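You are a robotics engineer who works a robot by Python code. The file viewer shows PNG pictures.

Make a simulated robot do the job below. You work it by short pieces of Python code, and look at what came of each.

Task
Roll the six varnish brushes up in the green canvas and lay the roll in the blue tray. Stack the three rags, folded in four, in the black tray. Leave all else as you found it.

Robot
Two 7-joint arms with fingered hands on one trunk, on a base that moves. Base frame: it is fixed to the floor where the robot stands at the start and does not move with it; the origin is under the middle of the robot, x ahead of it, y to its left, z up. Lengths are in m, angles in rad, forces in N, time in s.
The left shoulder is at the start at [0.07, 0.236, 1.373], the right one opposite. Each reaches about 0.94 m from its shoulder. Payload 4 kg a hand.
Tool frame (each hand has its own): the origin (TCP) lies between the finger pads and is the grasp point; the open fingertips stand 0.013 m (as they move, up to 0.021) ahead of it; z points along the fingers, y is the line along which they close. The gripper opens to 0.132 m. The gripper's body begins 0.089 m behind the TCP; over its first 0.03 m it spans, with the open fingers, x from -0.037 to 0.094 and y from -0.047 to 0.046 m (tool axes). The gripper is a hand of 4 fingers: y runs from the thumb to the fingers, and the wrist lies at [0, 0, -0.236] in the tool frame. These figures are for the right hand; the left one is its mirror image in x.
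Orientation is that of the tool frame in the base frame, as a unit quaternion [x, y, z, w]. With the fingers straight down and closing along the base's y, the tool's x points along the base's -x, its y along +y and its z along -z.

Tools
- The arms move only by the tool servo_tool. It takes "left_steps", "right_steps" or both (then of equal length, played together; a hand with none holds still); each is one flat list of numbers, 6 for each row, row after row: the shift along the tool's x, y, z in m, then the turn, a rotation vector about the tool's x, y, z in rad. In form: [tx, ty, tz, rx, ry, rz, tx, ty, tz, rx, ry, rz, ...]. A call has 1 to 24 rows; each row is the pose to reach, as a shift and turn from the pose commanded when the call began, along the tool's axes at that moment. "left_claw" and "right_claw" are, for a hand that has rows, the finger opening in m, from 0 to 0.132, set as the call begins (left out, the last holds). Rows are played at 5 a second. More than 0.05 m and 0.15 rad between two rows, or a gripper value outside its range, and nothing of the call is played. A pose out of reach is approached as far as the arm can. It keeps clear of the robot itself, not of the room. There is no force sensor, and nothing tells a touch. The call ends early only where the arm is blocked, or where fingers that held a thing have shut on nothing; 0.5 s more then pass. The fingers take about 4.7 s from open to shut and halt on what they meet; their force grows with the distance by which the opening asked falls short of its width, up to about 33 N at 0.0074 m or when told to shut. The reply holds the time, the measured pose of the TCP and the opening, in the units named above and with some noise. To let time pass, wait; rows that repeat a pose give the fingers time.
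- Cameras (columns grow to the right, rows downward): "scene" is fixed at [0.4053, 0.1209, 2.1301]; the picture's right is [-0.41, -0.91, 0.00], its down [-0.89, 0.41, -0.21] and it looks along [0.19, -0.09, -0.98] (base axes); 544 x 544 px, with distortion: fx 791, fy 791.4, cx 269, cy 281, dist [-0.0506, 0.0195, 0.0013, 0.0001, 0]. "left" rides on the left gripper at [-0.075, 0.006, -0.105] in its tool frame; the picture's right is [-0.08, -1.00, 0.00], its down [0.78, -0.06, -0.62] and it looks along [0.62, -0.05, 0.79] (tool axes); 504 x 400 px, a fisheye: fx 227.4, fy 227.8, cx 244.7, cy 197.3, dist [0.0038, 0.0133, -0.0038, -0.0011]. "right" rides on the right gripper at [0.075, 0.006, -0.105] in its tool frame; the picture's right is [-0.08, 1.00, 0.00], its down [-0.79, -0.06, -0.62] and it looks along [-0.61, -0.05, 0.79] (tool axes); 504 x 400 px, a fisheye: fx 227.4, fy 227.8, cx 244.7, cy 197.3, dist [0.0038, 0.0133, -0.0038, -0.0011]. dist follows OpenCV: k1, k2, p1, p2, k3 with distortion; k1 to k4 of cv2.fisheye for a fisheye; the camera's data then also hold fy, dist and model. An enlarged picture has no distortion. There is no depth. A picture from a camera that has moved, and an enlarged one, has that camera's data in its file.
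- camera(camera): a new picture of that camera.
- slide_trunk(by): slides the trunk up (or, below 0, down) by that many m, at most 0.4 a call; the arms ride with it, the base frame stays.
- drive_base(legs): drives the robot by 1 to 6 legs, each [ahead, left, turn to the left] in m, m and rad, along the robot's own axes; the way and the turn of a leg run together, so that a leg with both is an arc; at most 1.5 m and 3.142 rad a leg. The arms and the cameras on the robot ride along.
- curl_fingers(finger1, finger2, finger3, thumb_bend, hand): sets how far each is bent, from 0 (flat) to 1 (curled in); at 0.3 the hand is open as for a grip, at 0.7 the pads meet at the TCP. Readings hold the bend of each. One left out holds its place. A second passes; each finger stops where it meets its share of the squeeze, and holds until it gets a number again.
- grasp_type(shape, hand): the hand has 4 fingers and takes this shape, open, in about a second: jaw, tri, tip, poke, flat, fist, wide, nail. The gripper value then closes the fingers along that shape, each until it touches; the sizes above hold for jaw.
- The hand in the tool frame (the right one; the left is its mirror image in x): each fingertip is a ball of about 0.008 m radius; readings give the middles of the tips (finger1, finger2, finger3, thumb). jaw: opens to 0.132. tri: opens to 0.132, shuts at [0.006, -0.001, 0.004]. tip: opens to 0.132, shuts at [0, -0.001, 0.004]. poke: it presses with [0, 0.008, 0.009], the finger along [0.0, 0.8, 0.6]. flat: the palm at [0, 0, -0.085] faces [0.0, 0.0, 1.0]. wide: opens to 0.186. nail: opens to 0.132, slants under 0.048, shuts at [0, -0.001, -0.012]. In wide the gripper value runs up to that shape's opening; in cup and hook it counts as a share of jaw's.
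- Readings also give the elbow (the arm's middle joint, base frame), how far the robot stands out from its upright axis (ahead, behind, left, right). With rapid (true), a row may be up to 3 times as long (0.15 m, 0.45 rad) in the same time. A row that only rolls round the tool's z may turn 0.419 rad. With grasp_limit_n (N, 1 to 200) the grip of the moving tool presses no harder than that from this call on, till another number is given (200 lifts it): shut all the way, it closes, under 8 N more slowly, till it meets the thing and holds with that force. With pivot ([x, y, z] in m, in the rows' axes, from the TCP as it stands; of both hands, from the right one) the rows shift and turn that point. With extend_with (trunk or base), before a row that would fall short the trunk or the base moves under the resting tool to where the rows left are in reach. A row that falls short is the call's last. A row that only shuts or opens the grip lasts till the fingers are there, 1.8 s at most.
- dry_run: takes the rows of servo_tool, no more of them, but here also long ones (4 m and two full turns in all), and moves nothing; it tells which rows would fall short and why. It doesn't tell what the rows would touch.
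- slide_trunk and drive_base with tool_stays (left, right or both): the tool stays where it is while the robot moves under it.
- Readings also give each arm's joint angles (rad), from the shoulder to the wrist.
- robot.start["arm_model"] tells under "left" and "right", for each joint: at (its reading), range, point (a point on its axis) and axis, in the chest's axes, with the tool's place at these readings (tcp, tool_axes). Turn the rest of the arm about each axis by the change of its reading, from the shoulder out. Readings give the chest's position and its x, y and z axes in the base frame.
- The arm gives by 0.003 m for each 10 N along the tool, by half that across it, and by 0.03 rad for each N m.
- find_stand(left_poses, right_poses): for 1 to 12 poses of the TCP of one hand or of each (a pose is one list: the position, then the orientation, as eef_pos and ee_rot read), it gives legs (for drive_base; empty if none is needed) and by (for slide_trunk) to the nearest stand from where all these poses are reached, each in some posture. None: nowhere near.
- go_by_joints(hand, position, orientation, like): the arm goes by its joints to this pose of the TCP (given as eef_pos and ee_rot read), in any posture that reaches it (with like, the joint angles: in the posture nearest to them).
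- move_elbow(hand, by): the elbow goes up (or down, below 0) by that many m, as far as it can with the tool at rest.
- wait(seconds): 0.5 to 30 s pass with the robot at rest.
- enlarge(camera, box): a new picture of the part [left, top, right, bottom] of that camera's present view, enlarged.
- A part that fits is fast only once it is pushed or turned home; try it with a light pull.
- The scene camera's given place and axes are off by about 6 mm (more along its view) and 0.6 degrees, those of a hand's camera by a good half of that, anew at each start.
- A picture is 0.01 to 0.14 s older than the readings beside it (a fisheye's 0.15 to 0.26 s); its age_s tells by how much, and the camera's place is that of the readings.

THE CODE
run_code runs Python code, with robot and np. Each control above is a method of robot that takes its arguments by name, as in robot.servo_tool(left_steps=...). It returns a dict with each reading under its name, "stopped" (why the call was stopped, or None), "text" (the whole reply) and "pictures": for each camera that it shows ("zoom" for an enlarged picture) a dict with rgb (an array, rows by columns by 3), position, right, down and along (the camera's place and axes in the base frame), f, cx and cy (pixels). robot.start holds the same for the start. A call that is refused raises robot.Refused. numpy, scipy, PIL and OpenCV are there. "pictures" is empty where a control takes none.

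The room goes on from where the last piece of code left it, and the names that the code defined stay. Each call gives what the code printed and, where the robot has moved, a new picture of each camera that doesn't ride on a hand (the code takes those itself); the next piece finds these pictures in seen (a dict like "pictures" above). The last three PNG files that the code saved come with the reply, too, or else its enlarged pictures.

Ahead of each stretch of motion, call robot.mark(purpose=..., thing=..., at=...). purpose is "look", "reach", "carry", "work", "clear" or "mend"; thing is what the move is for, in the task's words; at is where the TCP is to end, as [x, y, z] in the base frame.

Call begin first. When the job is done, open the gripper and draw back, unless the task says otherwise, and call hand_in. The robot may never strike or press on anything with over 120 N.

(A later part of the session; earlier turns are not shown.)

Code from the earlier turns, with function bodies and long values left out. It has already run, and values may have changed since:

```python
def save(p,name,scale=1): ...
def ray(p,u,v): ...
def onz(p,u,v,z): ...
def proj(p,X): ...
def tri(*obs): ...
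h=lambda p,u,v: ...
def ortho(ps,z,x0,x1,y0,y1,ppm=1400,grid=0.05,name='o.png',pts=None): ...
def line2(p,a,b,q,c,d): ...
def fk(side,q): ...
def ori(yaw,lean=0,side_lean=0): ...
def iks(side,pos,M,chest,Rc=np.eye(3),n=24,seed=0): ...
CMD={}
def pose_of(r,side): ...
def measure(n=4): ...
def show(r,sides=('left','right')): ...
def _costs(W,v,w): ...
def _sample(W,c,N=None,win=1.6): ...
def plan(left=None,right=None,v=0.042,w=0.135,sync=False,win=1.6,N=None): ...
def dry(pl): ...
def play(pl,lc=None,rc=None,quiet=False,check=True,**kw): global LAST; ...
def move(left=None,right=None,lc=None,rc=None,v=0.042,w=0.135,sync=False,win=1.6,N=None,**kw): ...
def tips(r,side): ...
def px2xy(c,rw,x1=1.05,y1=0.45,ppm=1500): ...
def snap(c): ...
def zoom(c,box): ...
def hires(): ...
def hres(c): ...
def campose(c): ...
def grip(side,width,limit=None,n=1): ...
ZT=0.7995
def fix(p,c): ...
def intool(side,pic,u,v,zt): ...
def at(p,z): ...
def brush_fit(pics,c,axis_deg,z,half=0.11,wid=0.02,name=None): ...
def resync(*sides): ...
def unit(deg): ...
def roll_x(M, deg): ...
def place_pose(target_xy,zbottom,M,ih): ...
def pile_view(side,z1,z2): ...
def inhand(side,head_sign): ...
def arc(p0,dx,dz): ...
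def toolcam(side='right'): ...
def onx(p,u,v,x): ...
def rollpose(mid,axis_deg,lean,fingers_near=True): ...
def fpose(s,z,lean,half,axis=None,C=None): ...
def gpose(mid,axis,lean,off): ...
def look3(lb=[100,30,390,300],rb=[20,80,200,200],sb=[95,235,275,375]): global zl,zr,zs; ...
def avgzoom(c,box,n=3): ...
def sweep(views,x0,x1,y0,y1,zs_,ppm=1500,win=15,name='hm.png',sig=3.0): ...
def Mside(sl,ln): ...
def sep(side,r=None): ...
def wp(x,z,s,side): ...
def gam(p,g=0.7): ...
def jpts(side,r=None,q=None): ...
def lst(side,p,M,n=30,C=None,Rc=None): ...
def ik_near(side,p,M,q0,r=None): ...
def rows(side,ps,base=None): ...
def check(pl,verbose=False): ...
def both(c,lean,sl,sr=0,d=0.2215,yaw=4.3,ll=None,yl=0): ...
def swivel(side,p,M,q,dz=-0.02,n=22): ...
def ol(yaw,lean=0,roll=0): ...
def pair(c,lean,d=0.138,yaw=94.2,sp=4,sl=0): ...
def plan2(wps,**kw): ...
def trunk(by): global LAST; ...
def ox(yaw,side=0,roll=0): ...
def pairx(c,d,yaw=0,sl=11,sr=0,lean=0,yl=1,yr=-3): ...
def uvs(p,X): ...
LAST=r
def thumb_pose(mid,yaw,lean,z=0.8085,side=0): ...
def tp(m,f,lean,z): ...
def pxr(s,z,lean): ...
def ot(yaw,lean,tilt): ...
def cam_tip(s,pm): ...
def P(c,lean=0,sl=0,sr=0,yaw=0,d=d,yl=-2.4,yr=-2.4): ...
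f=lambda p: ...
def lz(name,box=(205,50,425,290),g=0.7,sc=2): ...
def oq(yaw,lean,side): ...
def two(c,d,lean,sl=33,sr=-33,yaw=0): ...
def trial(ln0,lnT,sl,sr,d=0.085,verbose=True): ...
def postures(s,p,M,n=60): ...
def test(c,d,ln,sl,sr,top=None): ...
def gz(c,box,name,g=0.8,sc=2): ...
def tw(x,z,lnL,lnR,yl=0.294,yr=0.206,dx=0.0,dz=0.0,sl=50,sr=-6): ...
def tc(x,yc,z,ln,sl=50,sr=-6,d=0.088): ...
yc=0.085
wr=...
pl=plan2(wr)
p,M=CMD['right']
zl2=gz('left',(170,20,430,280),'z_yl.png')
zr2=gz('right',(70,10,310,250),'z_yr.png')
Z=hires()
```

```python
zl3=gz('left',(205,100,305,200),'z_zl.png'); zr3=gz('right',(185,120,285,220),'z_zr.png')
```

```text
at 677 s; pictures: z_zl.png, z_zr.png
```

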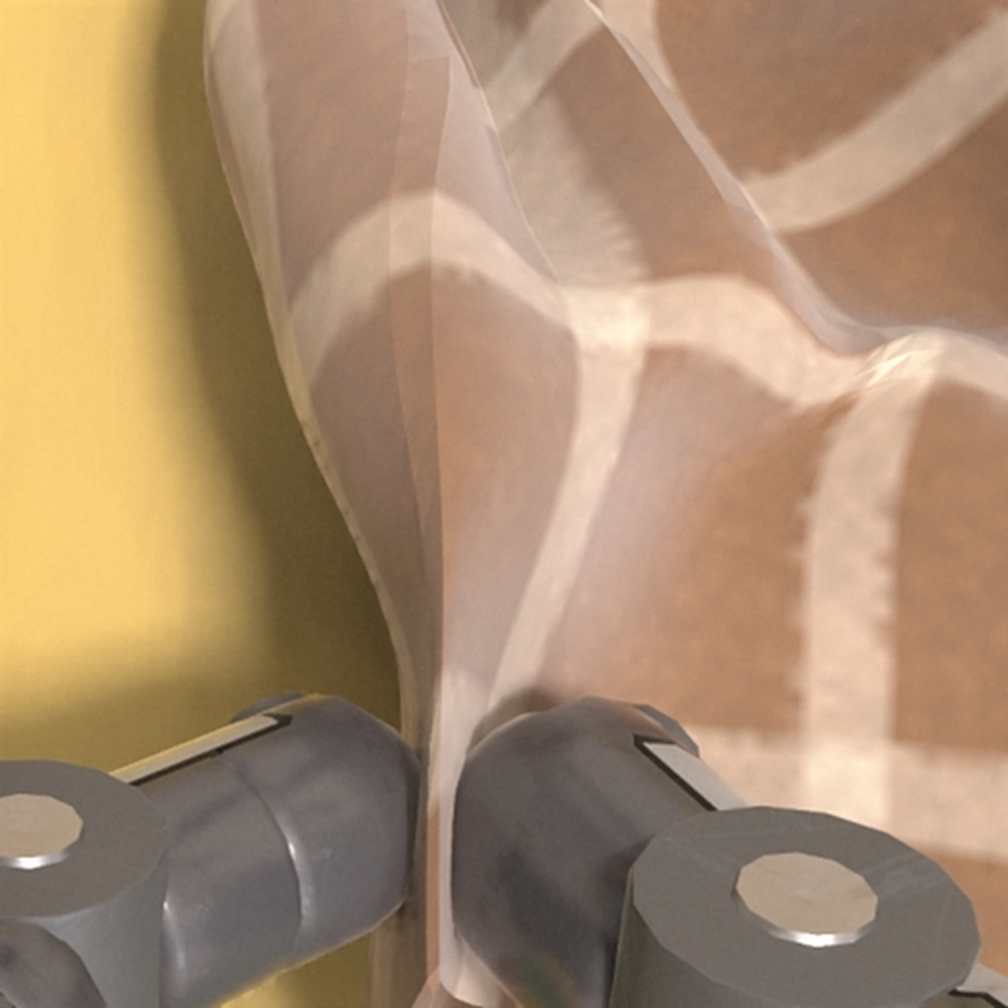

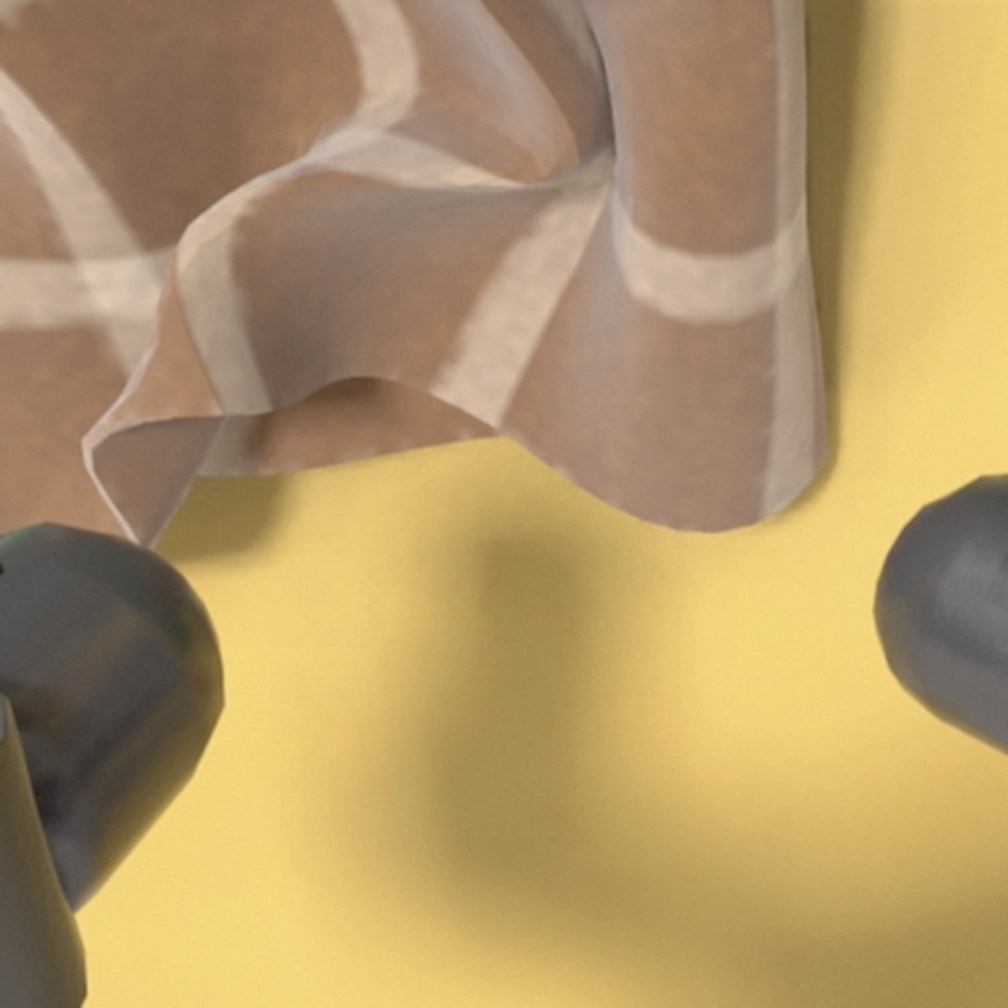

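```python
for k,(l,r) in {'tube j1':((217,412),(705,287)),'tube end':((218,370),(705,531)),'s4 edge':((282,416),(470,410)),'focus':((242,452),(610,165)),'peak':((385,390),(90,445)),'s5 j1':((300,470),(350,150)),'s5 edge':((340,400),(245,412))}.items():
    print(k,tri(h(zl2,*l),h(zr3,*r)))
for k,(l,r) in {'tube j2':((210,478),(808,612)),'tube j3':((240,553),(755,485)),'4,3':((285,572),(708,488)),'5,3':((352,585),(627,515)),'6,3':((465,585),(510,520)),'7,1':((465,465),(555,705)),'inner corner':((565,487),(455,718))}.items():
    print(k,tri(h(zl2,*l),h(zr2,*r)))
print(tips(LAST,'left').round(3))
```

```text
tube j1 (array([0.72  , 0.0316, 0.8328]), [0.0002, 0.0002])
tube end (array([0.7199, 0.0031, 0.819 ]), [0.0008, 0.0008])
s4 edge (array([0.6982, 0.0149, 0.8148]), [0.0002, 0.0002])
focus (array([0.7123, 0.0404, 0.8278]), [0.0009, 0.0009])
peak (array([0.67  , 0.0243, 0.8385]), [0.0002, 0.0002])
s5 j1 (array([0.6924, 0.0422, 0.8241]), [0.0003, 0.0003])
s5 edge (array([0.682 , 0.0239, 0.8331]), [0.0004, 0.0004])
tube j2 (array([0.7203, 0.0611, 0.8425]), [0.0, 0.0])
tube j3 (array([0.7109, 0.0905, 0.8561]), [0.0006, 0.0006])
4,3 (array([0.6994, 0.0905, 0.8486]), [0.0001, 0.0001])
5,3 (array([0.6777, 0.0862, 0.8361]), [0.001, 0.001])
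6,3 (array([0.6502, 0.0877, 0.8435]), [0.0002, 0.0002])
7,1 (array([0.639 , 0.0356, 0.8243]), [0.0002, 0.0002])
inner corner (array([0.5952, 0.0286, 0.8089]), [0.0002, 0.0002])
[[0.786 0.11  0.861]
 [0.717 0.123 0.842]
 [0.785 0.14  0.827]
 [0.701 0.125 0.843]]
at 677 s; pictures: none, as the robot has not moved
```

```python
gR=(np.array([0.7205,0.0235,0.8235]),oq(0,0,-17))
pl=plan(right=[(gR[0]+[0,-0.005,0.025],gR[1],0.016),(*gR,0.008)])
print(len(pl['right']),check(pl)); t=dry(pl); print(t)
if 'every row' in t:
    robot.mark(purpose='mend',thing='brown rag',at=gR[0].tolist())
    play(pl,rc=0.028)
    print(tips(LAST,'right').round(3))
    zl2=gz('left',(170,20,370,220),'z_al.png'); zr2=gz('right',(160,90,320,250),'z_ar.png')
```

```text
8 {'right': (np.float64(0.0), np.float64(0.17), np.float64(-0.07))}
every row is in reach
right fingertips at the last pose, as now bent (base frame): [[0.824, 0.041, 0.842], [0.749, 0.024, 0.818], [0.823, -0.003, 0.828], [0.691, 0.024, 0.819]]
t 680.0 stopped None
  right [0.7215, 0.0224, 0.8221] err mm [ 1.  -1.1 -1.4] rot 0.005 w 0.0272 elbow [0.3819, -0.0708, 1.132] q [0.262, -0.138, 0.236, 1.164, -0.644, -1.393, 0.515]
[[ 0.825  0.041  0.84 ]
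 [ 0.743  0.024  0.818]
 [ 0.822 -0.003  0.826]
 [ 0.698  0.023  0.818]]
at 680 s; pictures: scene, z_al.png, z_ar.png
```

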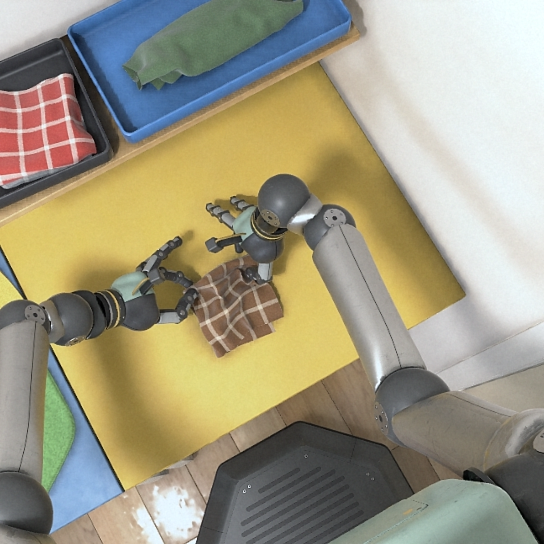

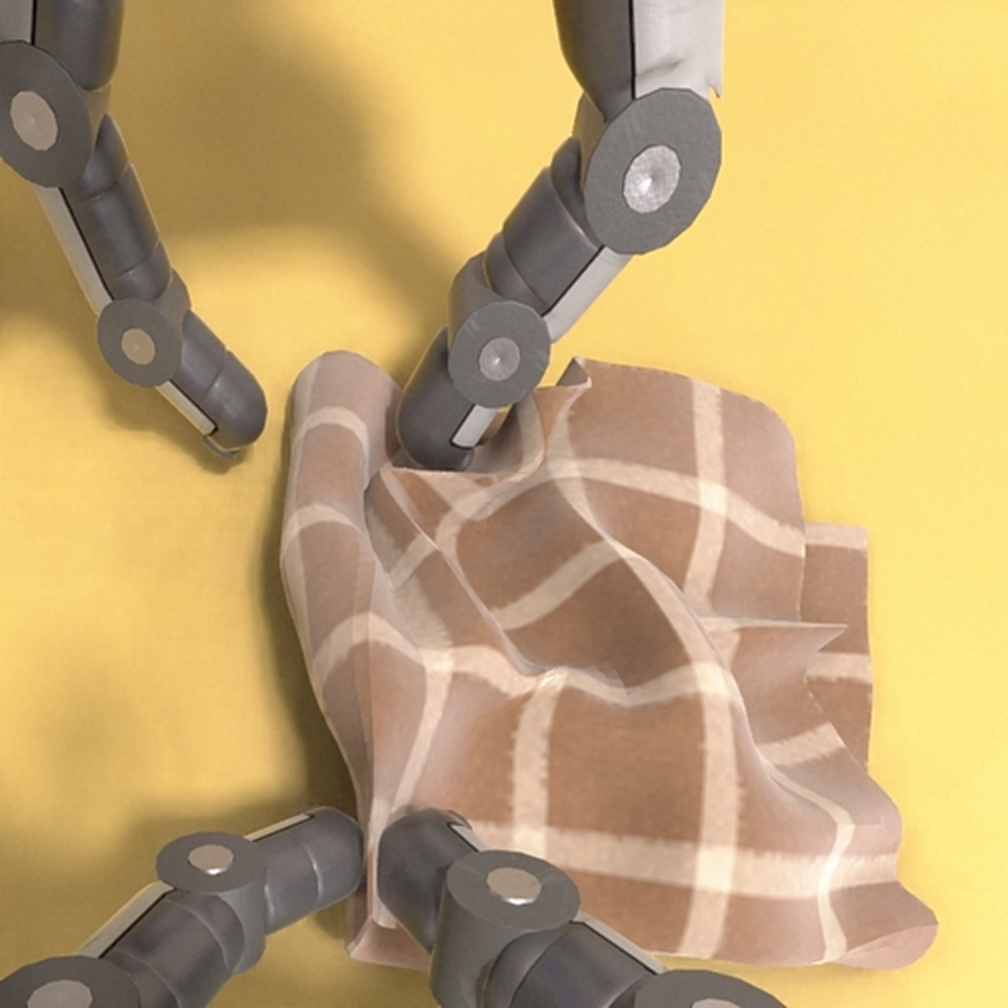

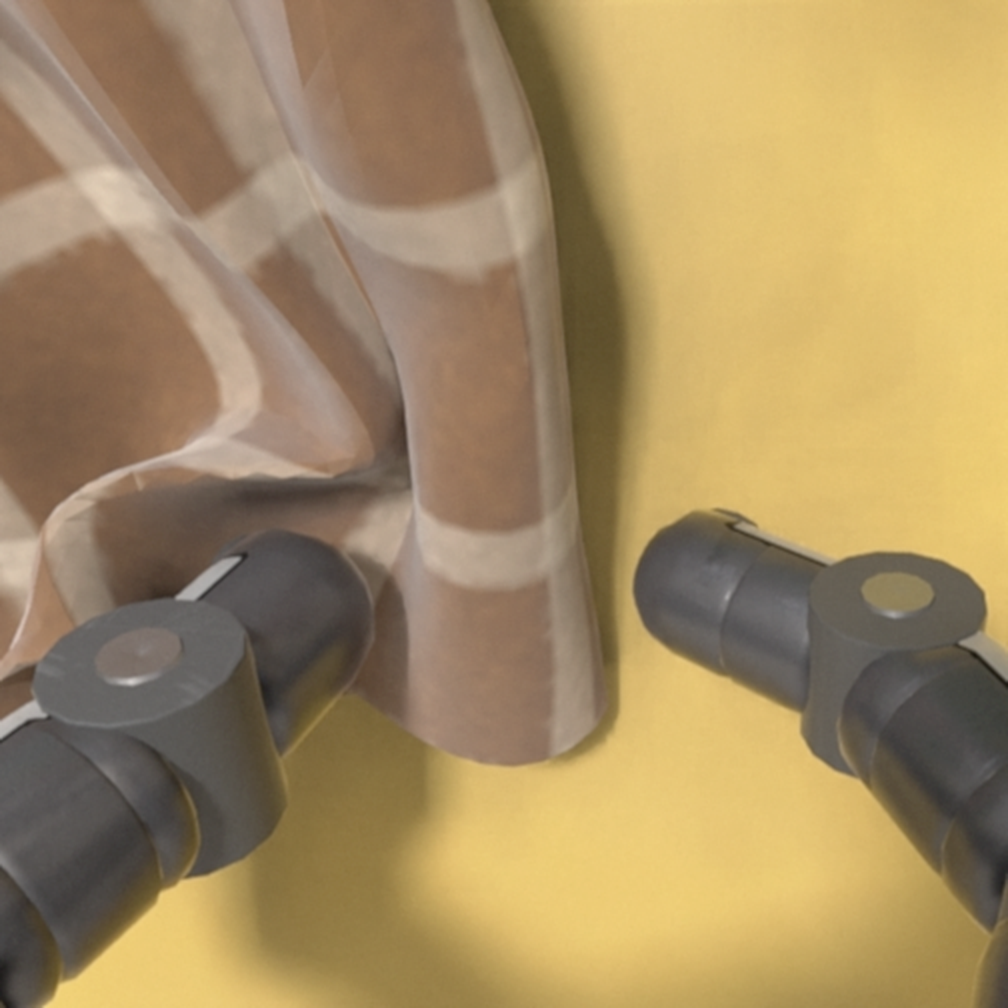

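```python
move(right=[(*gR,0.01,4)],rc=0.0,N=6,check=False)
print(sep('right'),tips(LAST,'right').round(3))
zl2=gz('left',(170,20,370,220),'z_bl.png'); zr2=gz('right',(160,90,320,250),'z_br.png')
```

```text
t 683.1 stopped None
  right [0.7216, 0.0225, 0.8226] err mm [ 1.1 -1.  -0.9] rot 0.005 w 0.0 elbow [0.3819, -0.0708, 1.132] q [0.262, -0.14, 0.236, 1.166, -0.644, -1.393, 0.515]
0.0172 [[0.806 0.045 0.828]
 [0.731 0.024 0.817]
 [0.805 0.001 0.814]
 [0.713 0.024 0.818]]
at 683 s; pictures: scene, z_bl.png, z_br.png
```

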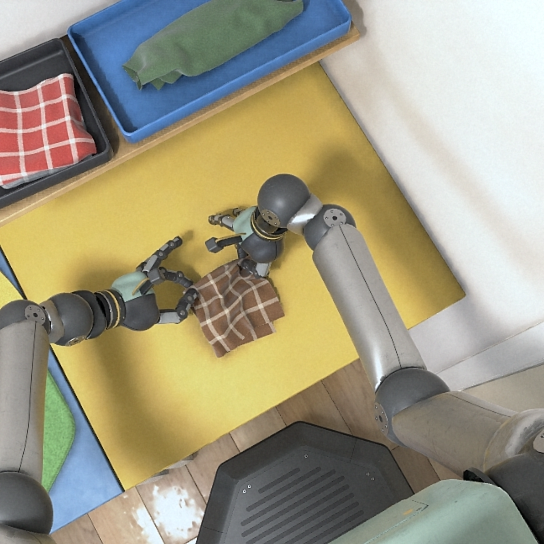

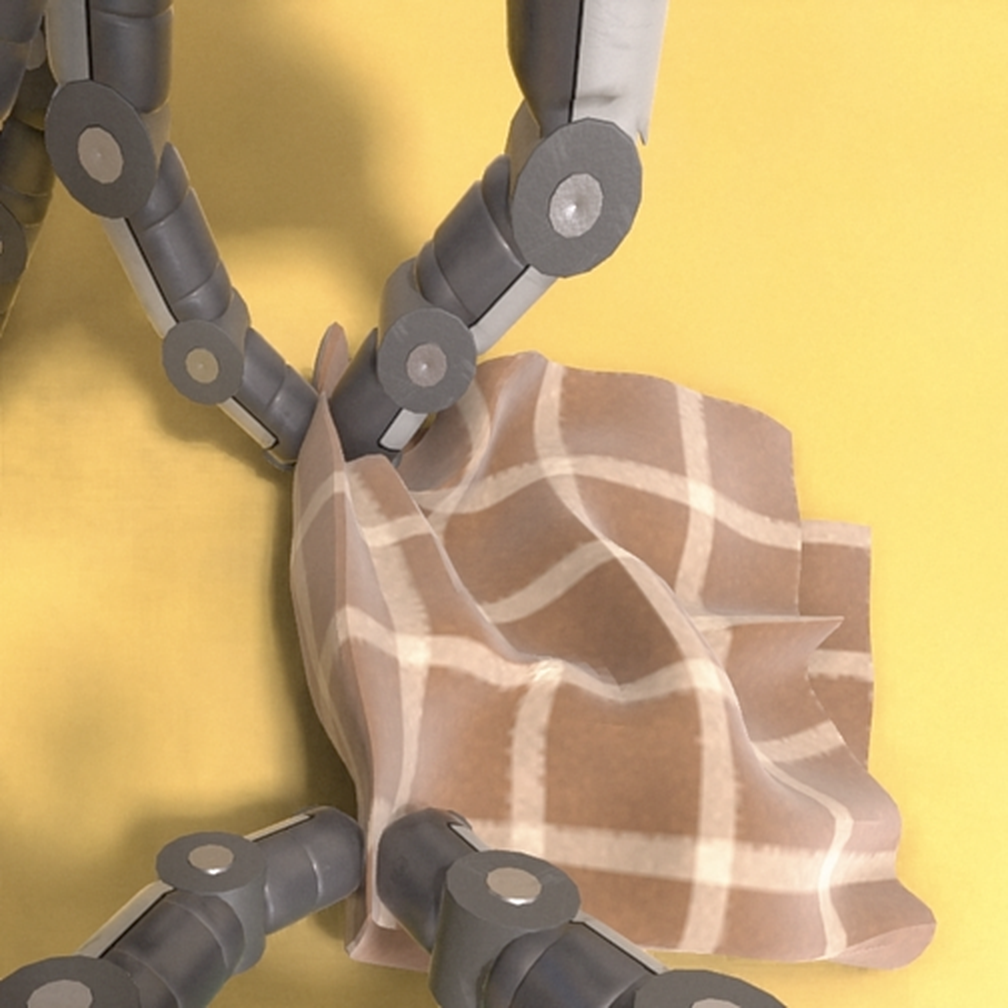

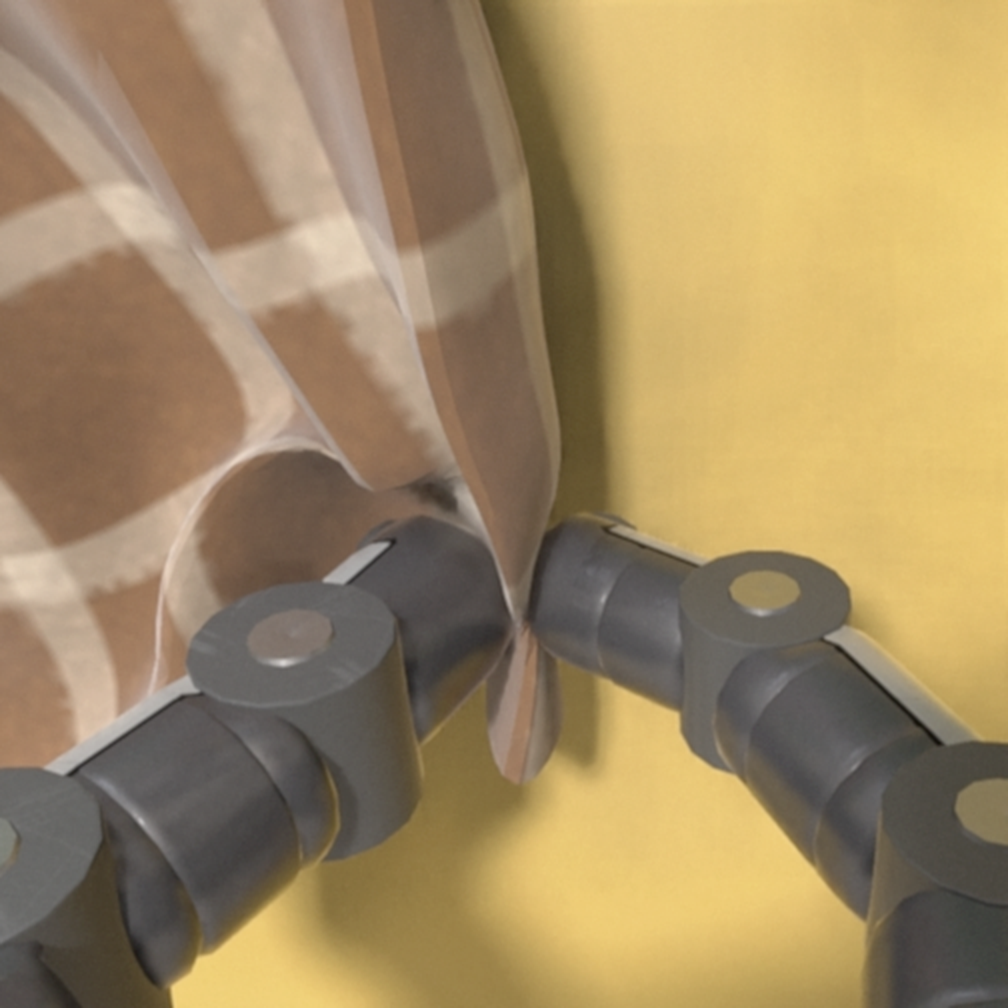

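```python
D=0.112
wl=[(((np.array([0.708,0.129,0.855]),oq(0,0,48)),(np.array([0.714,0.019,0.850]),oq(0,0,-12))),0.012),(tc(0.685,0.073,0.915,3,48,-6,D),0.022),(tc(0.675,0.08,0.985,12,48,-5,D),0.022)]
pl=plan2(wl)
print(len(pl['left']),check(pl))
robot.mark(purpose='carry',thing='brown rag',at=[0.675,0.136,0.985])
play(pl)
print(sep('left'),sep('right'))
zl2=gz('left',(130,0,380,250),'z_cl.png'); zr2=gz('right',(110,0,350,240),'z_cr.png')
zs=gz('scene',(170,240,290,360),'z_cs.png',g=0.9)
```

```text
11 {'left': (np.float64(0.0), np.float64(0.43), np.float64(0.41)), 'right': (np.float64(0.0), np.float64(0.21), np.float64(-0.07))}
t 685.8 stopped None
  left [0.6739, 0.1352, 0.9845] err mm [-1.1 -0.8 -0.5] rot 0.007 w 0.0 elbow [0.391, 0.524, 1.2022] q [0.525, 0.553, -0.841, 1.602, -0.988, -0.14, 1.829]
  right [0.6762, 0.024, 0.9846] err mm [ 1.2  0.  -0.4] rot 0.005 w 0.0 elbow [0.293, -0.0639, 1.114] q [0.0, -0.154, -0.051, 1.934, -0.511, -1.742, 0.592]
0.016 0.0172
at 688 s; pictures: scene, z_cl.png, z_cr.png, z_cs.png
```

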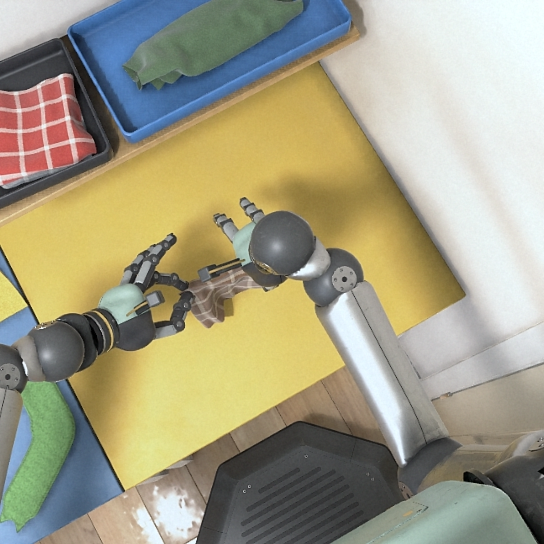

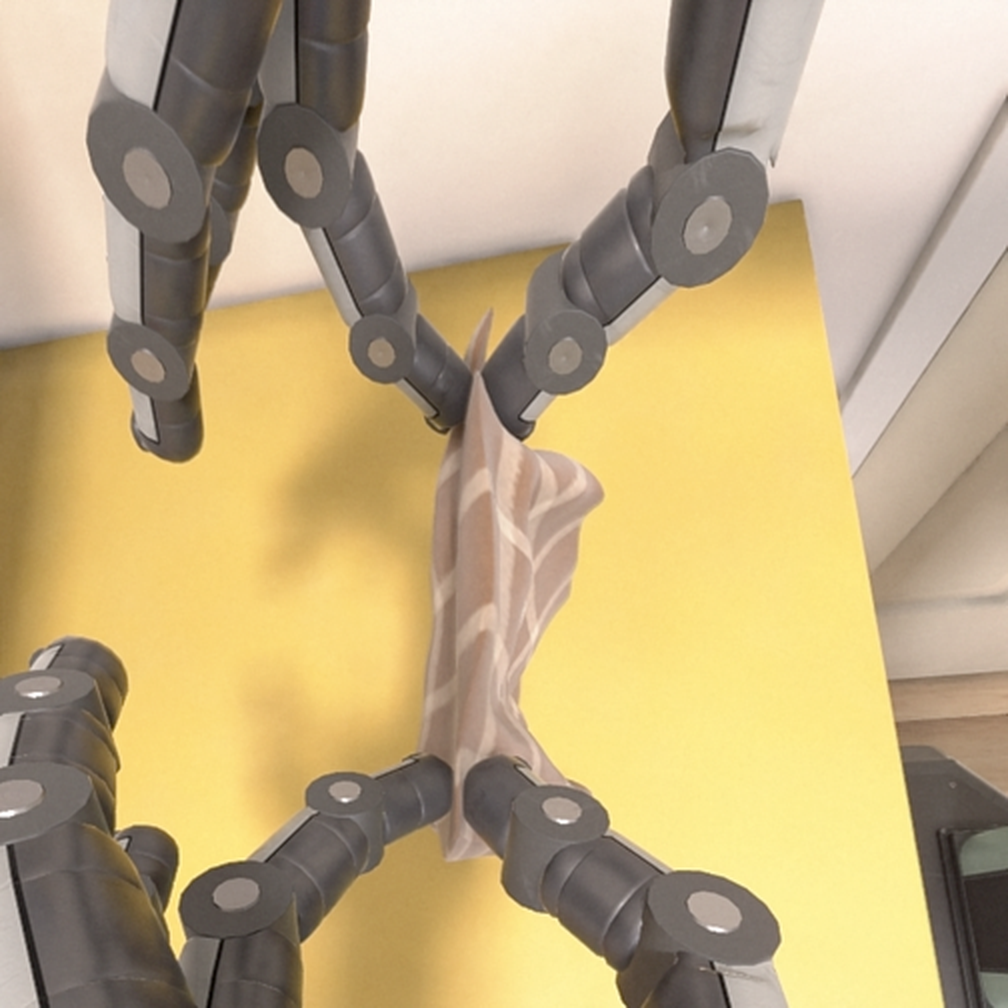

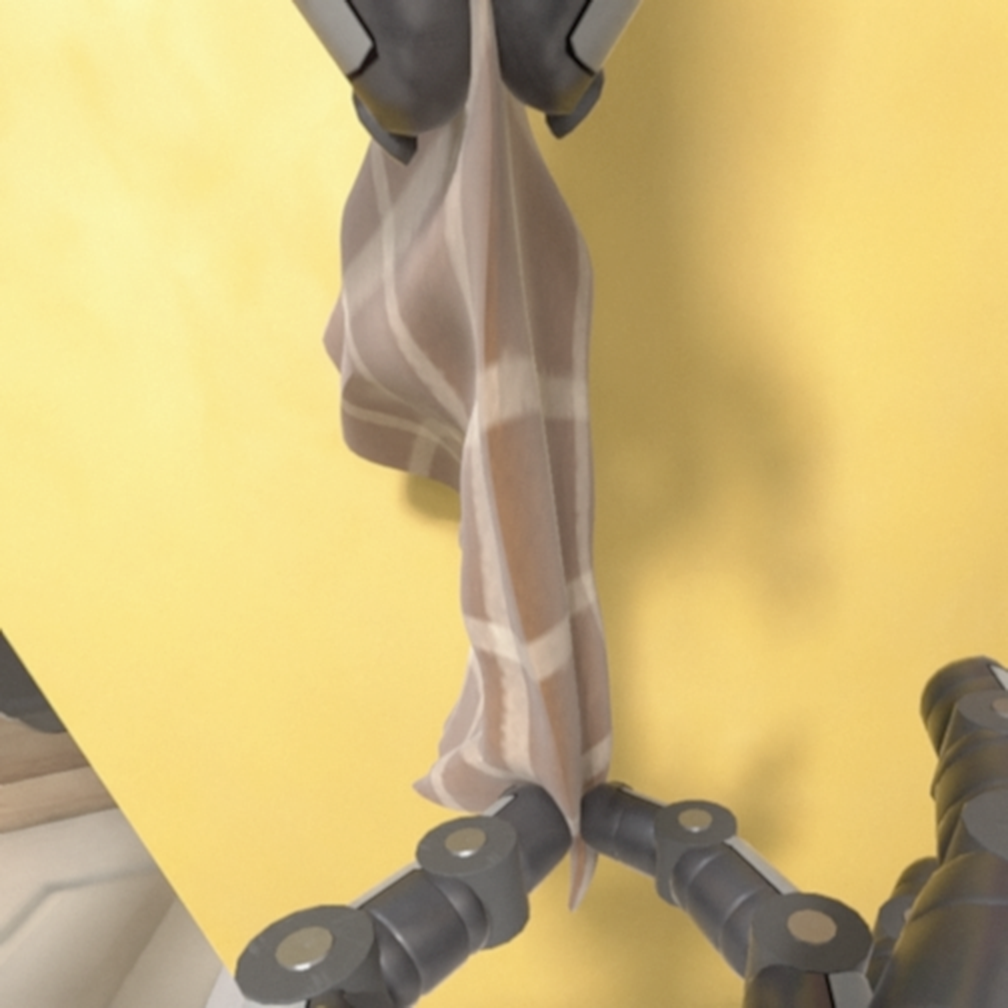

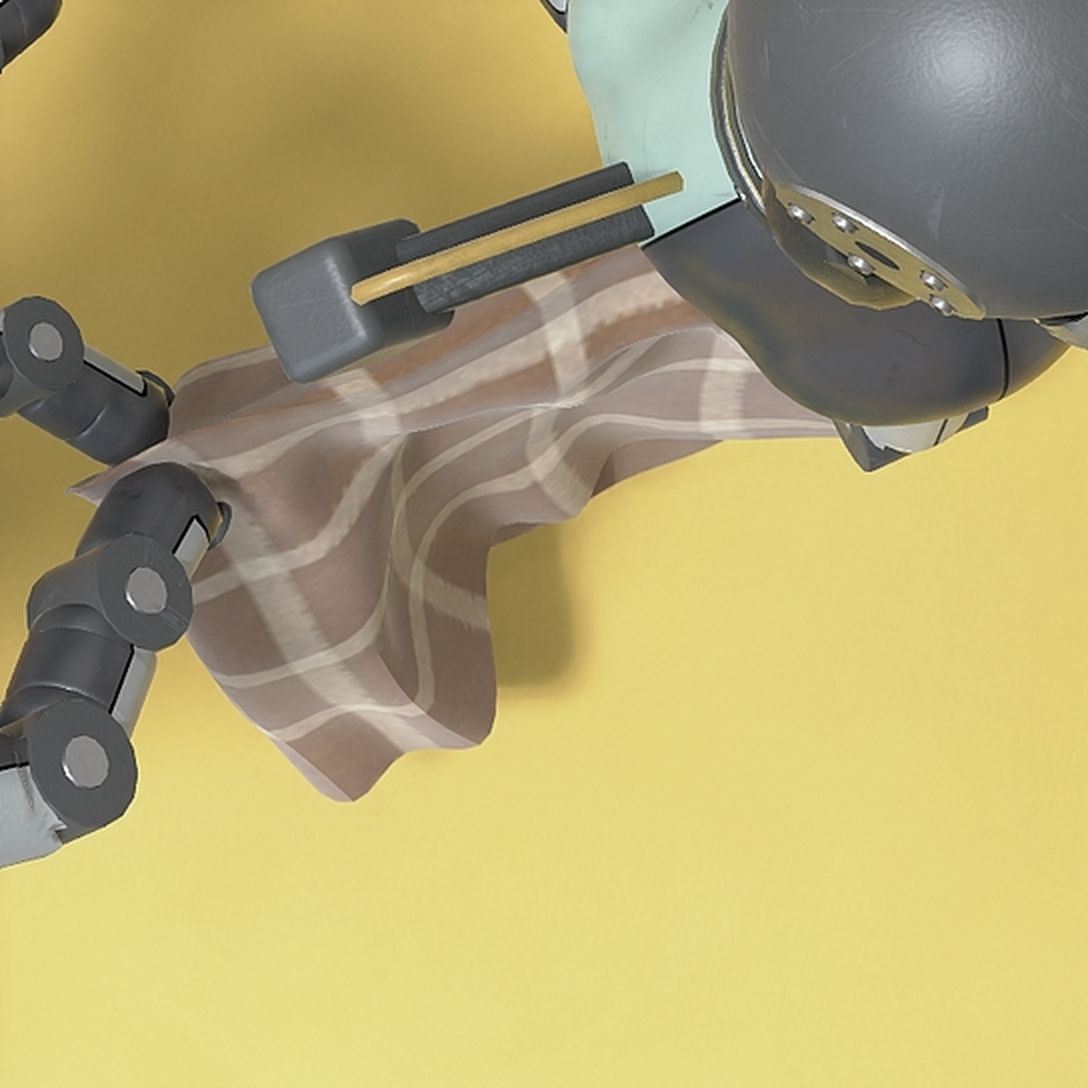

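```python
yc=0.248
wu=[(tc(0.685,0.105,1.07,26,48,-5,D),0.03),(tc(0.715,0.15,1.185,41,48,-5,D),0.035),(tc(0.775,0.195,1.305,50,48,-5,D),0.035),(tc(0.875,0.236,1.342,54,48,-5,D),0.03),(tc(0.972,yc,1.318,58,48,-5,D),0.02)]
pl=plan2(wu)
print(len(pl['left']),check(pl)); t=dry(pl); print(t)
```

```text
22 {'left': (np.float64(0.0), np.float64(0.41), np.float64(0.53)), 'right': (np.float64(0.0), np.float64(0.13), np.float64(-0.11))}
every row is in reach
left fingertips at the last pose, as now bent (base frame): [[1.0, 0.286, 1.392], [0.98, 0.299, 1.323], [1.028, 0.318, 1.373], [0.969, 0.301, 1.309]]
right fingertips at the last pose, as now bent (base frame): [[1.016, 0.214, 1.383], [0.982, 0.191, 1.322], [1.02, 0.168, 1.387], [0.972, 0.191, 1.309]]
at 691 s; pictures: scene
```

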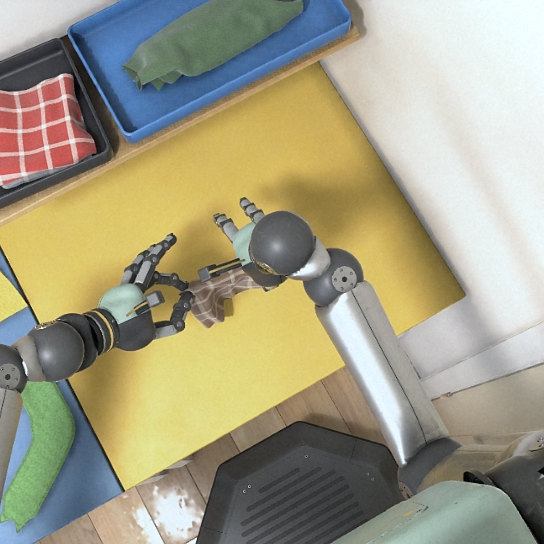

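```python
robot.mark(purpose='carry',thing='brown rag',at=[0.972,0.304,1.318])
play(pl)
print(sep('left'),sep('right'))
zl2=gz('left',(190,40,420,270),'z_dl.png'); zr2=gz('right',(70,10,310,250),'z_dr.png')
```

```text
t 695.8 stopped None
  left [0.9715, 0.3049, 1.3184] err mm [-0.5  0.9  0.4] rot 0.006 w 0.0 elbow [0.5091, 0.5412, 1.368] q [1.197, 0.571, -0.73, 1.037, -1.011, 0.211, 1.257]
  right [0.9727, 0.1927, 1.3192] err mm [0.7 0.7 1.2] rot 0.002 w 0.0 elbow [0.5811, -0.099, 1.3093] q [1.07, 0.07, -0.777, 1.386, -0.442, -1.332, 1.246]
0.0181 0.0177
at 696 s; pictures: scene, z_dl.png, z_dr.png
```

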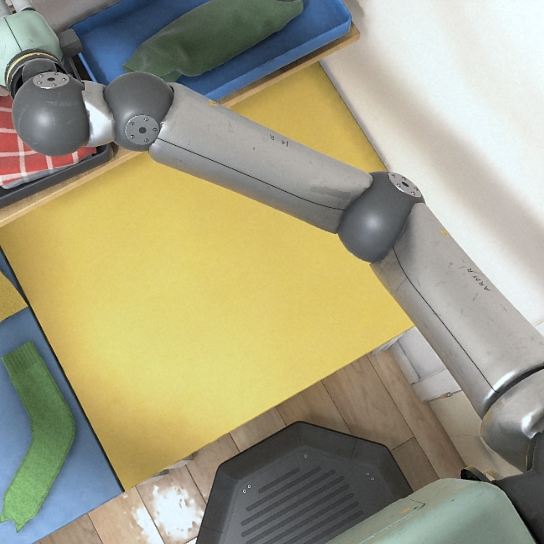

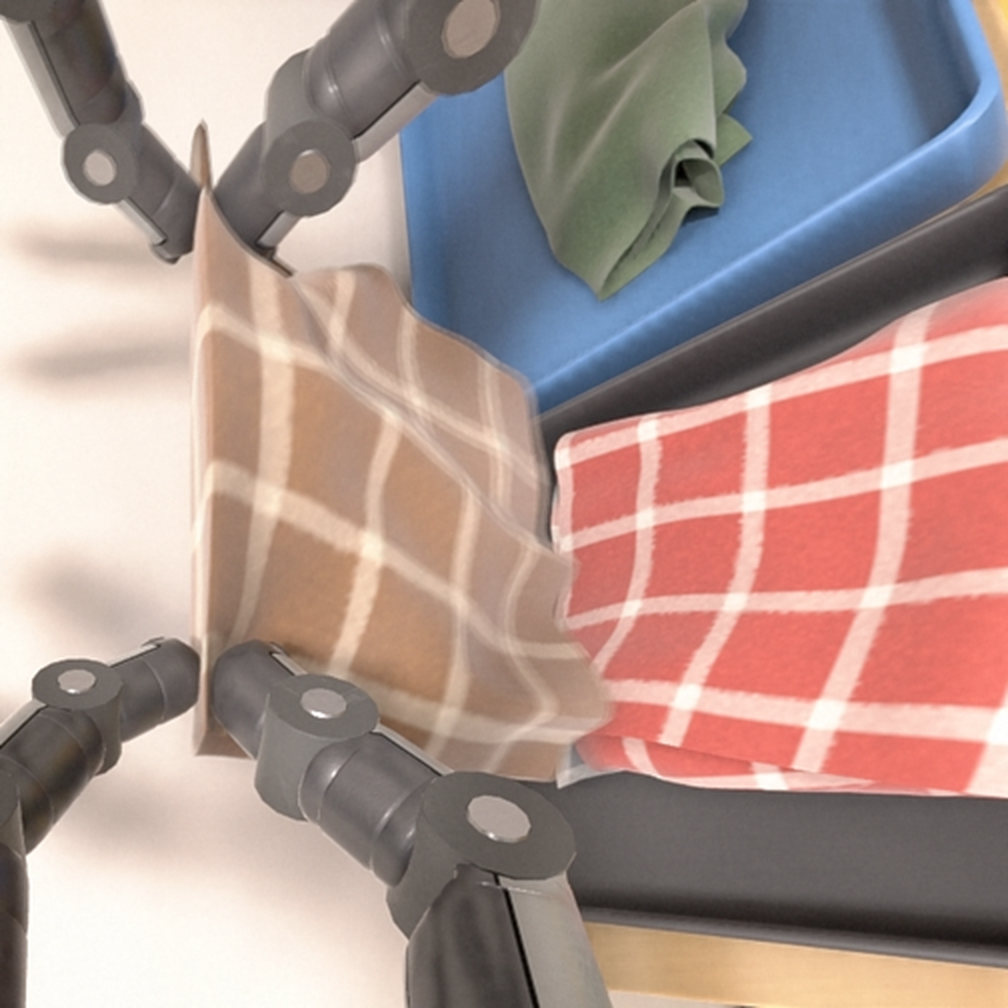

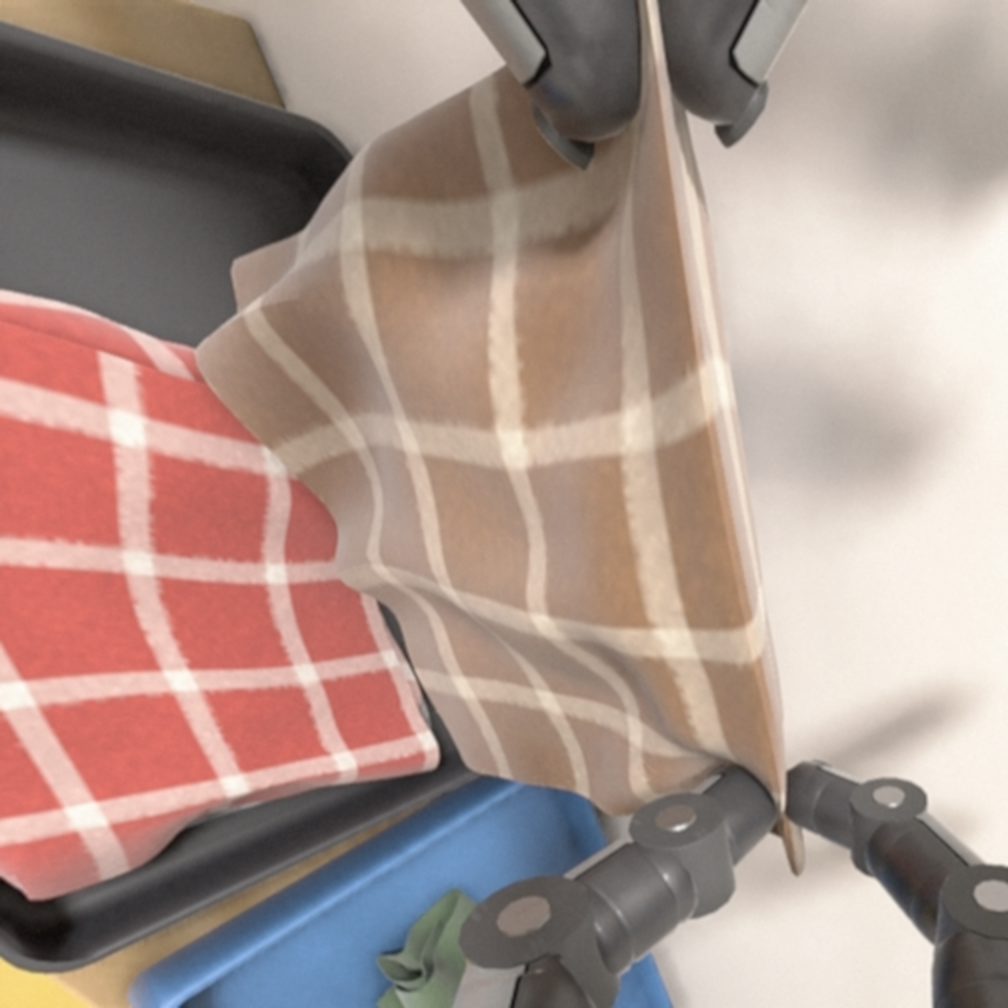

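```python
for k,(l,r) in {'open corner':((528,380),(468,770)),'fold corner':((558,778),(232,268)),'bulge':((612,700),(197,352)),'j3':((580,652),(290,470)),'j2':((572,562),(342,578)),'j1':((540,482),(420,678)),'7,1':((492,442),(462,688))}.items():
    print(k,tri(h(zl2,*l),h(zr2,*r)))
for k,(l,r) in {'red far right':((565,455),(428,748)),'red 1,1':((643,517),(308,675)),'red 1,2':((632,608),(275,572)),'red 2,3':((686,700),(127,428)),'red 2,2':((745,602),(140,562))}.items():
    print(k,tri(h(zl2,*l),h(zr2,*r)))
```

```text
open corner (array([0.9649, 0.1841, 1.2061]), [0.0002, 0.0002])
fold corner (array([0.9716, 0.3068, 1.182 ]), [0.0007, 0.0007])
bulge (array([0.95  , 0.2881, 1.1969]), [0.0005, 0.0005])
j3 (array([0.9645, 0.2673, 1.1804]), [0.0002, 0.0002])
j2 (array([0.9608, 0.2418, 1.1911]), [0.0002, 0.0002])
j1 (array([0.9692, 0.2114, 1.1918]), [0.0002, 0.0002])
7,1 (array([0.9642, 0.214 , 1.2261]), [0.001, 0.001])
red far right (array([0.9846, 0.1725, 1.14  ]), [0.0006, 0.0006])
red 1,1 (array([0.957 , 0.2118, 1.1449]), [0.0008, 0.0008])
red 1,2 (array([0.9636, 0.2425, 1.1412]), [0.0008, 0.0008])
red 2,3 (array([0.9465, 0.2796, 1.1486]), [0.0015, 0.0015])
red 2,2 (array([0.933 , 0.2496, 1.1422]), [0.0004, 0.0004])
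at 696 s; pictures: none, as the robot has not moved
```

```python
for x,ln in [(0.995,72),(1.0,76)]:
    pl=plan2([(tc(x,yc,1.29,ln,48,-5,D),0.012)])
    print(check(pl)); print(dry(pl))
# wall: where the tray's far rim meets it
print(onz(zr2,(345)/2,(150)/2,1.128))
```

```text
{'left': (np.float64(0.0), np.float64(0.48), np.float64(0.53)), 'right': (np.float64(0.0), np.float64(0.49), np.float64(-0.14))}
every row is in reach
left fingertips at the last pose, as now bent (base frame): [[1.004, 0.286, 1.368], [1.001, 0.299, 1.298], [1.036, 0.318, 1.357], [0.995, 0.301, 1.281]]
right fingertips at the last pose, as now bent (base frame): [[1.022, 0.214, 1.363], [1.004, 0.191, 1.297], [1.025, 0.168, 1.368], [0.997, 0.191, 1.282]]
{'left': (np.float64(0.0), np.float64(0.48), np.float64(0.53)), 'right': (np.float64(0.0), np.float64(0.5), np.float64(-0.14))}
every row is in reach
left fingertips at the last pose, as now bent (base frame): [[1.004, 0.286, 1.369], [1.006, 0.299, 1.298], [1.036, 0.318, 1.36], [1.0, 0.301, 1.281]]
right fingertips at the last pose, as now bent (base frame): [[1.021, 0.214, 1.365], [1.009, 0.191, 1.298], [1.025, 0.168, 1.37], [1.003, 0.191, 1.282]]
[1.0417 0.3533 1.128 ]
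at 696 s; pictures: scene
```

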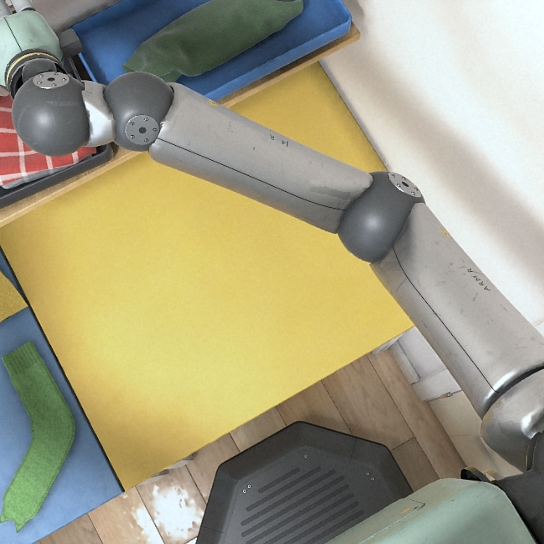

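```python
robot.mark(purpose='carry',thing='brown rag',at=[0.891,0.304,1.176])
pl=plan2([(tc(0.993,yc,1.298,73,48,-5,D),0.010),(tc(0.992,yc,1.264,72,48,-5,D),0.010),(tc(0.972,yc,1.238,60,48,-5,D),0.010)])
print(len(pl['left']),check(pl))
play(pl)
print(sep('left'),sep('right'))
zl2=gz('left',(190,40,420,270),'z_el.png'); zr2=gz('right',(70,10,310,250),'z_er.png')
```

```text
12 {'left': (np.float64(0.0), np.float64(0.48), np.float64(0.53)), 'right': (np.float64(0.0), np.float64(0.49), np.float64(-0.14))}
t 699.0 stopped None
  left [0.9715, 0.3044, 1.2369] err mm [-0.5  0.4 -1.1] rot 0.006 w 0.0 elbow [0.496, 0.535, 1.3271] q [1.058, 0.559, -0.737, 1.014, -0.894, 0.244, 1.131]
  right [0.9726, 0.1921, 1.237] err mm [ 0.6  0.1 -1. ] rot 0.006 w 0.0 elbow [0.5761, -0.13, 1.297] q [1.045, 0.173, -1.044, 1.379, -0.239, -1.192, 1.311]
0.0181 0.0177
at 699 s; pictures: scene, z_el.png, z_er.png
```

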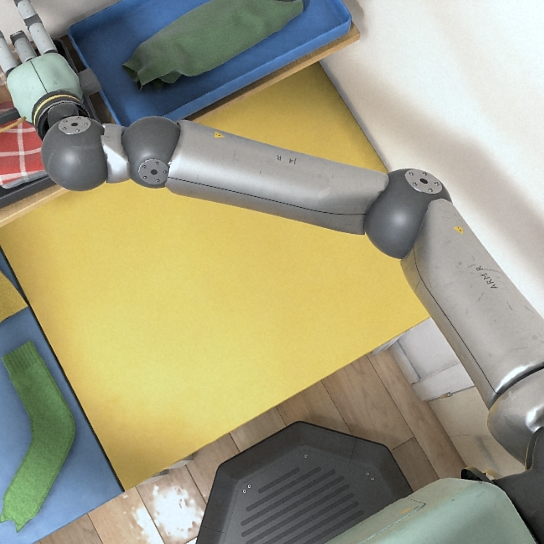

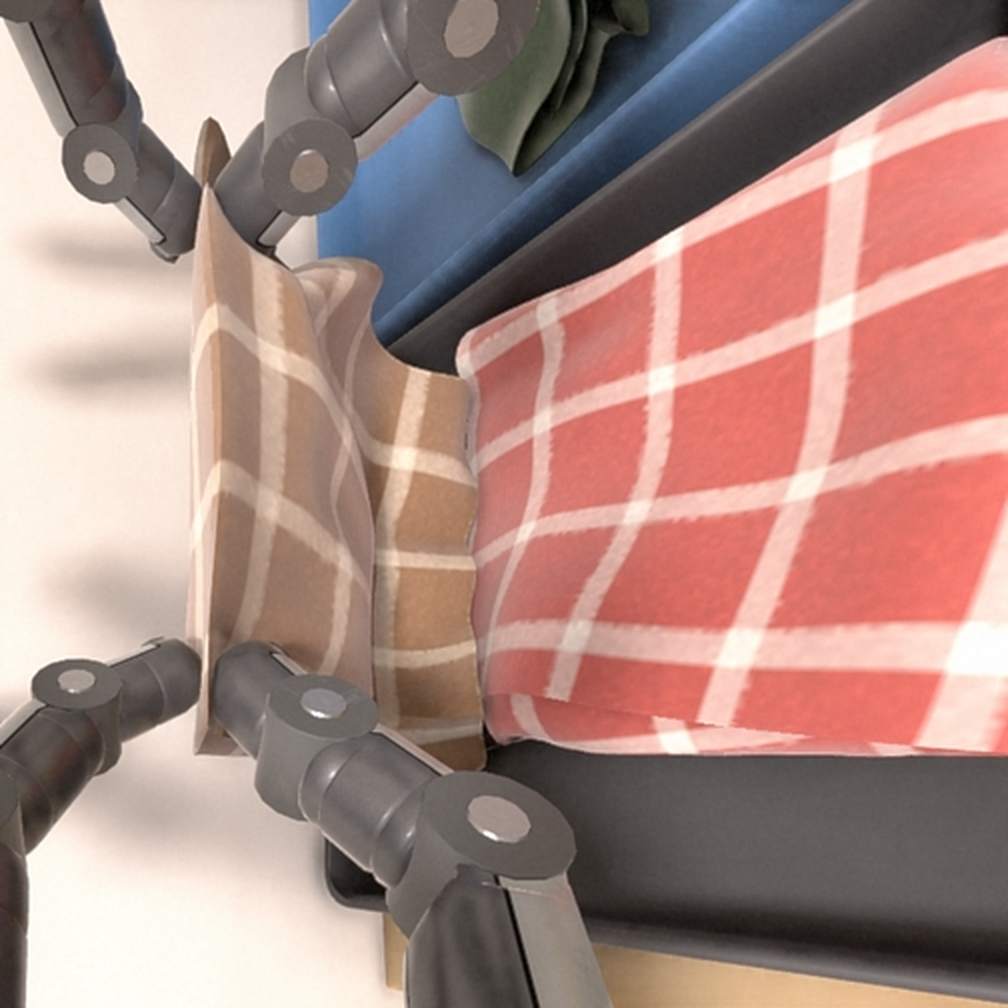

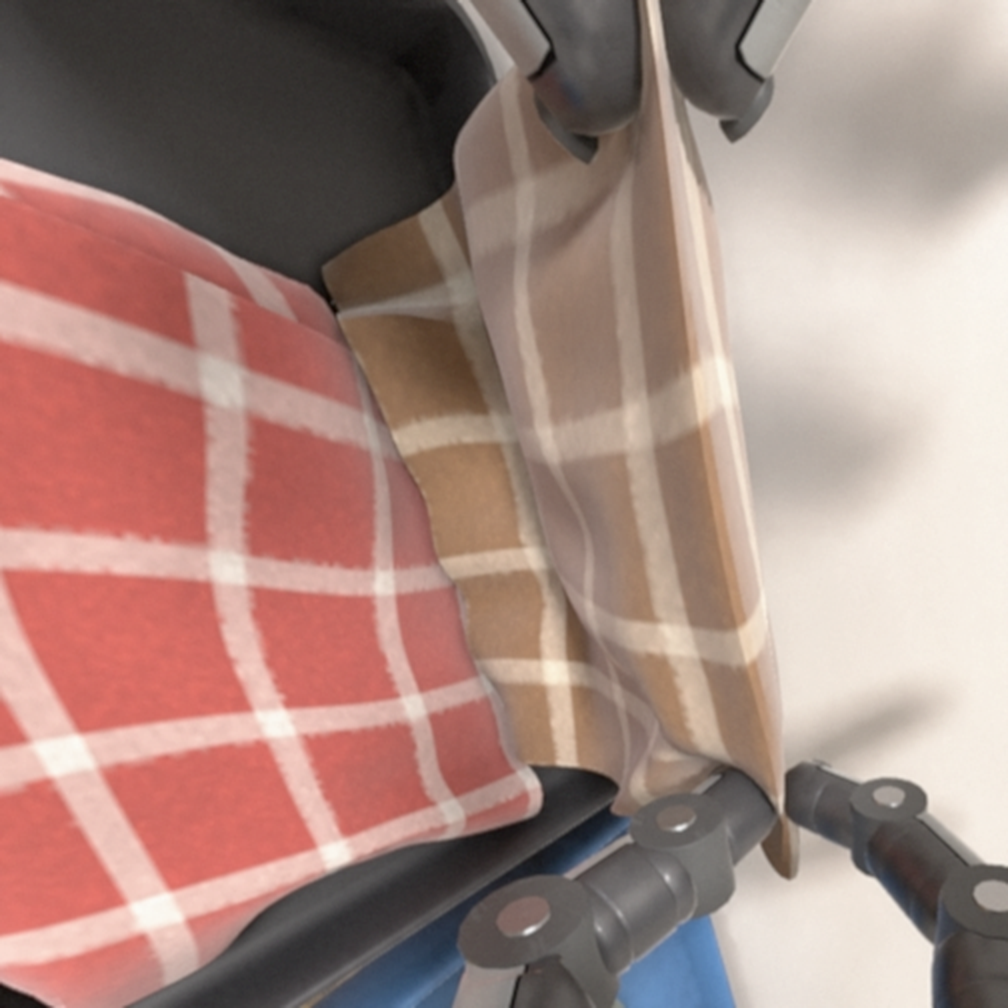

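```python
for k,(l,r) in {'7,1':((400,458),(558,672)),'7,2':((388,560),(535,560)),'7,3':((385,660),(495,428)),'e1':((475,472),(478,670)),'e2':((475,562),(448,568)),'e3':((472,655),(398,440)),'5,3':((350,570),(542,442)),'5,2':((340,410),(592,622)),'4,3':((267,510),(637,425)),'fold corner':((485,765),(322,266)),'7,0':((422,370),(566,765))}.items():
    print(k,tri(h(zl2,*l),h(zr2,*r)))
```

```text
7,1 (array([0.9919, 0.2111, 1.1542]), [0.002, 0.002])
7,2 (array([0.9998, 0.2407, 1.1492]), [0.0027, 0.0027])
7,3 (array([1.0033, 0.2721, 1.1451]), [0.0035, 0.0035])
e1 (array([0.9801, 0.2135, 1.1334]), [0.0019, 0.0019])
e2 (array([0.985 , 0.2405, 1.1278]), [0.0014, 0.0014])
e3 (array([0.9853, 0.2708, 1.1277]), [0.0025, 0.0025])
5,3 (array([0.9744, 0.2651, 1.1931]), [0.0022, 0.0022])
5,2 (array([0.9627, 0.2346, 1.2086]), [0.0026, 0.0026])
4,3 (array([0.965 , 0.2647, 1.2269]), [0.0023, 0.0023])
fold corner (array([0.9865, 0.3045, 1.1206]), [0.0023, 0.0023])
7,0 (array([0.9868, 0.1819, 1.1508]), [0.0015, 0.0015])
at 699 s; pictures: none, as the robot has not moved
```

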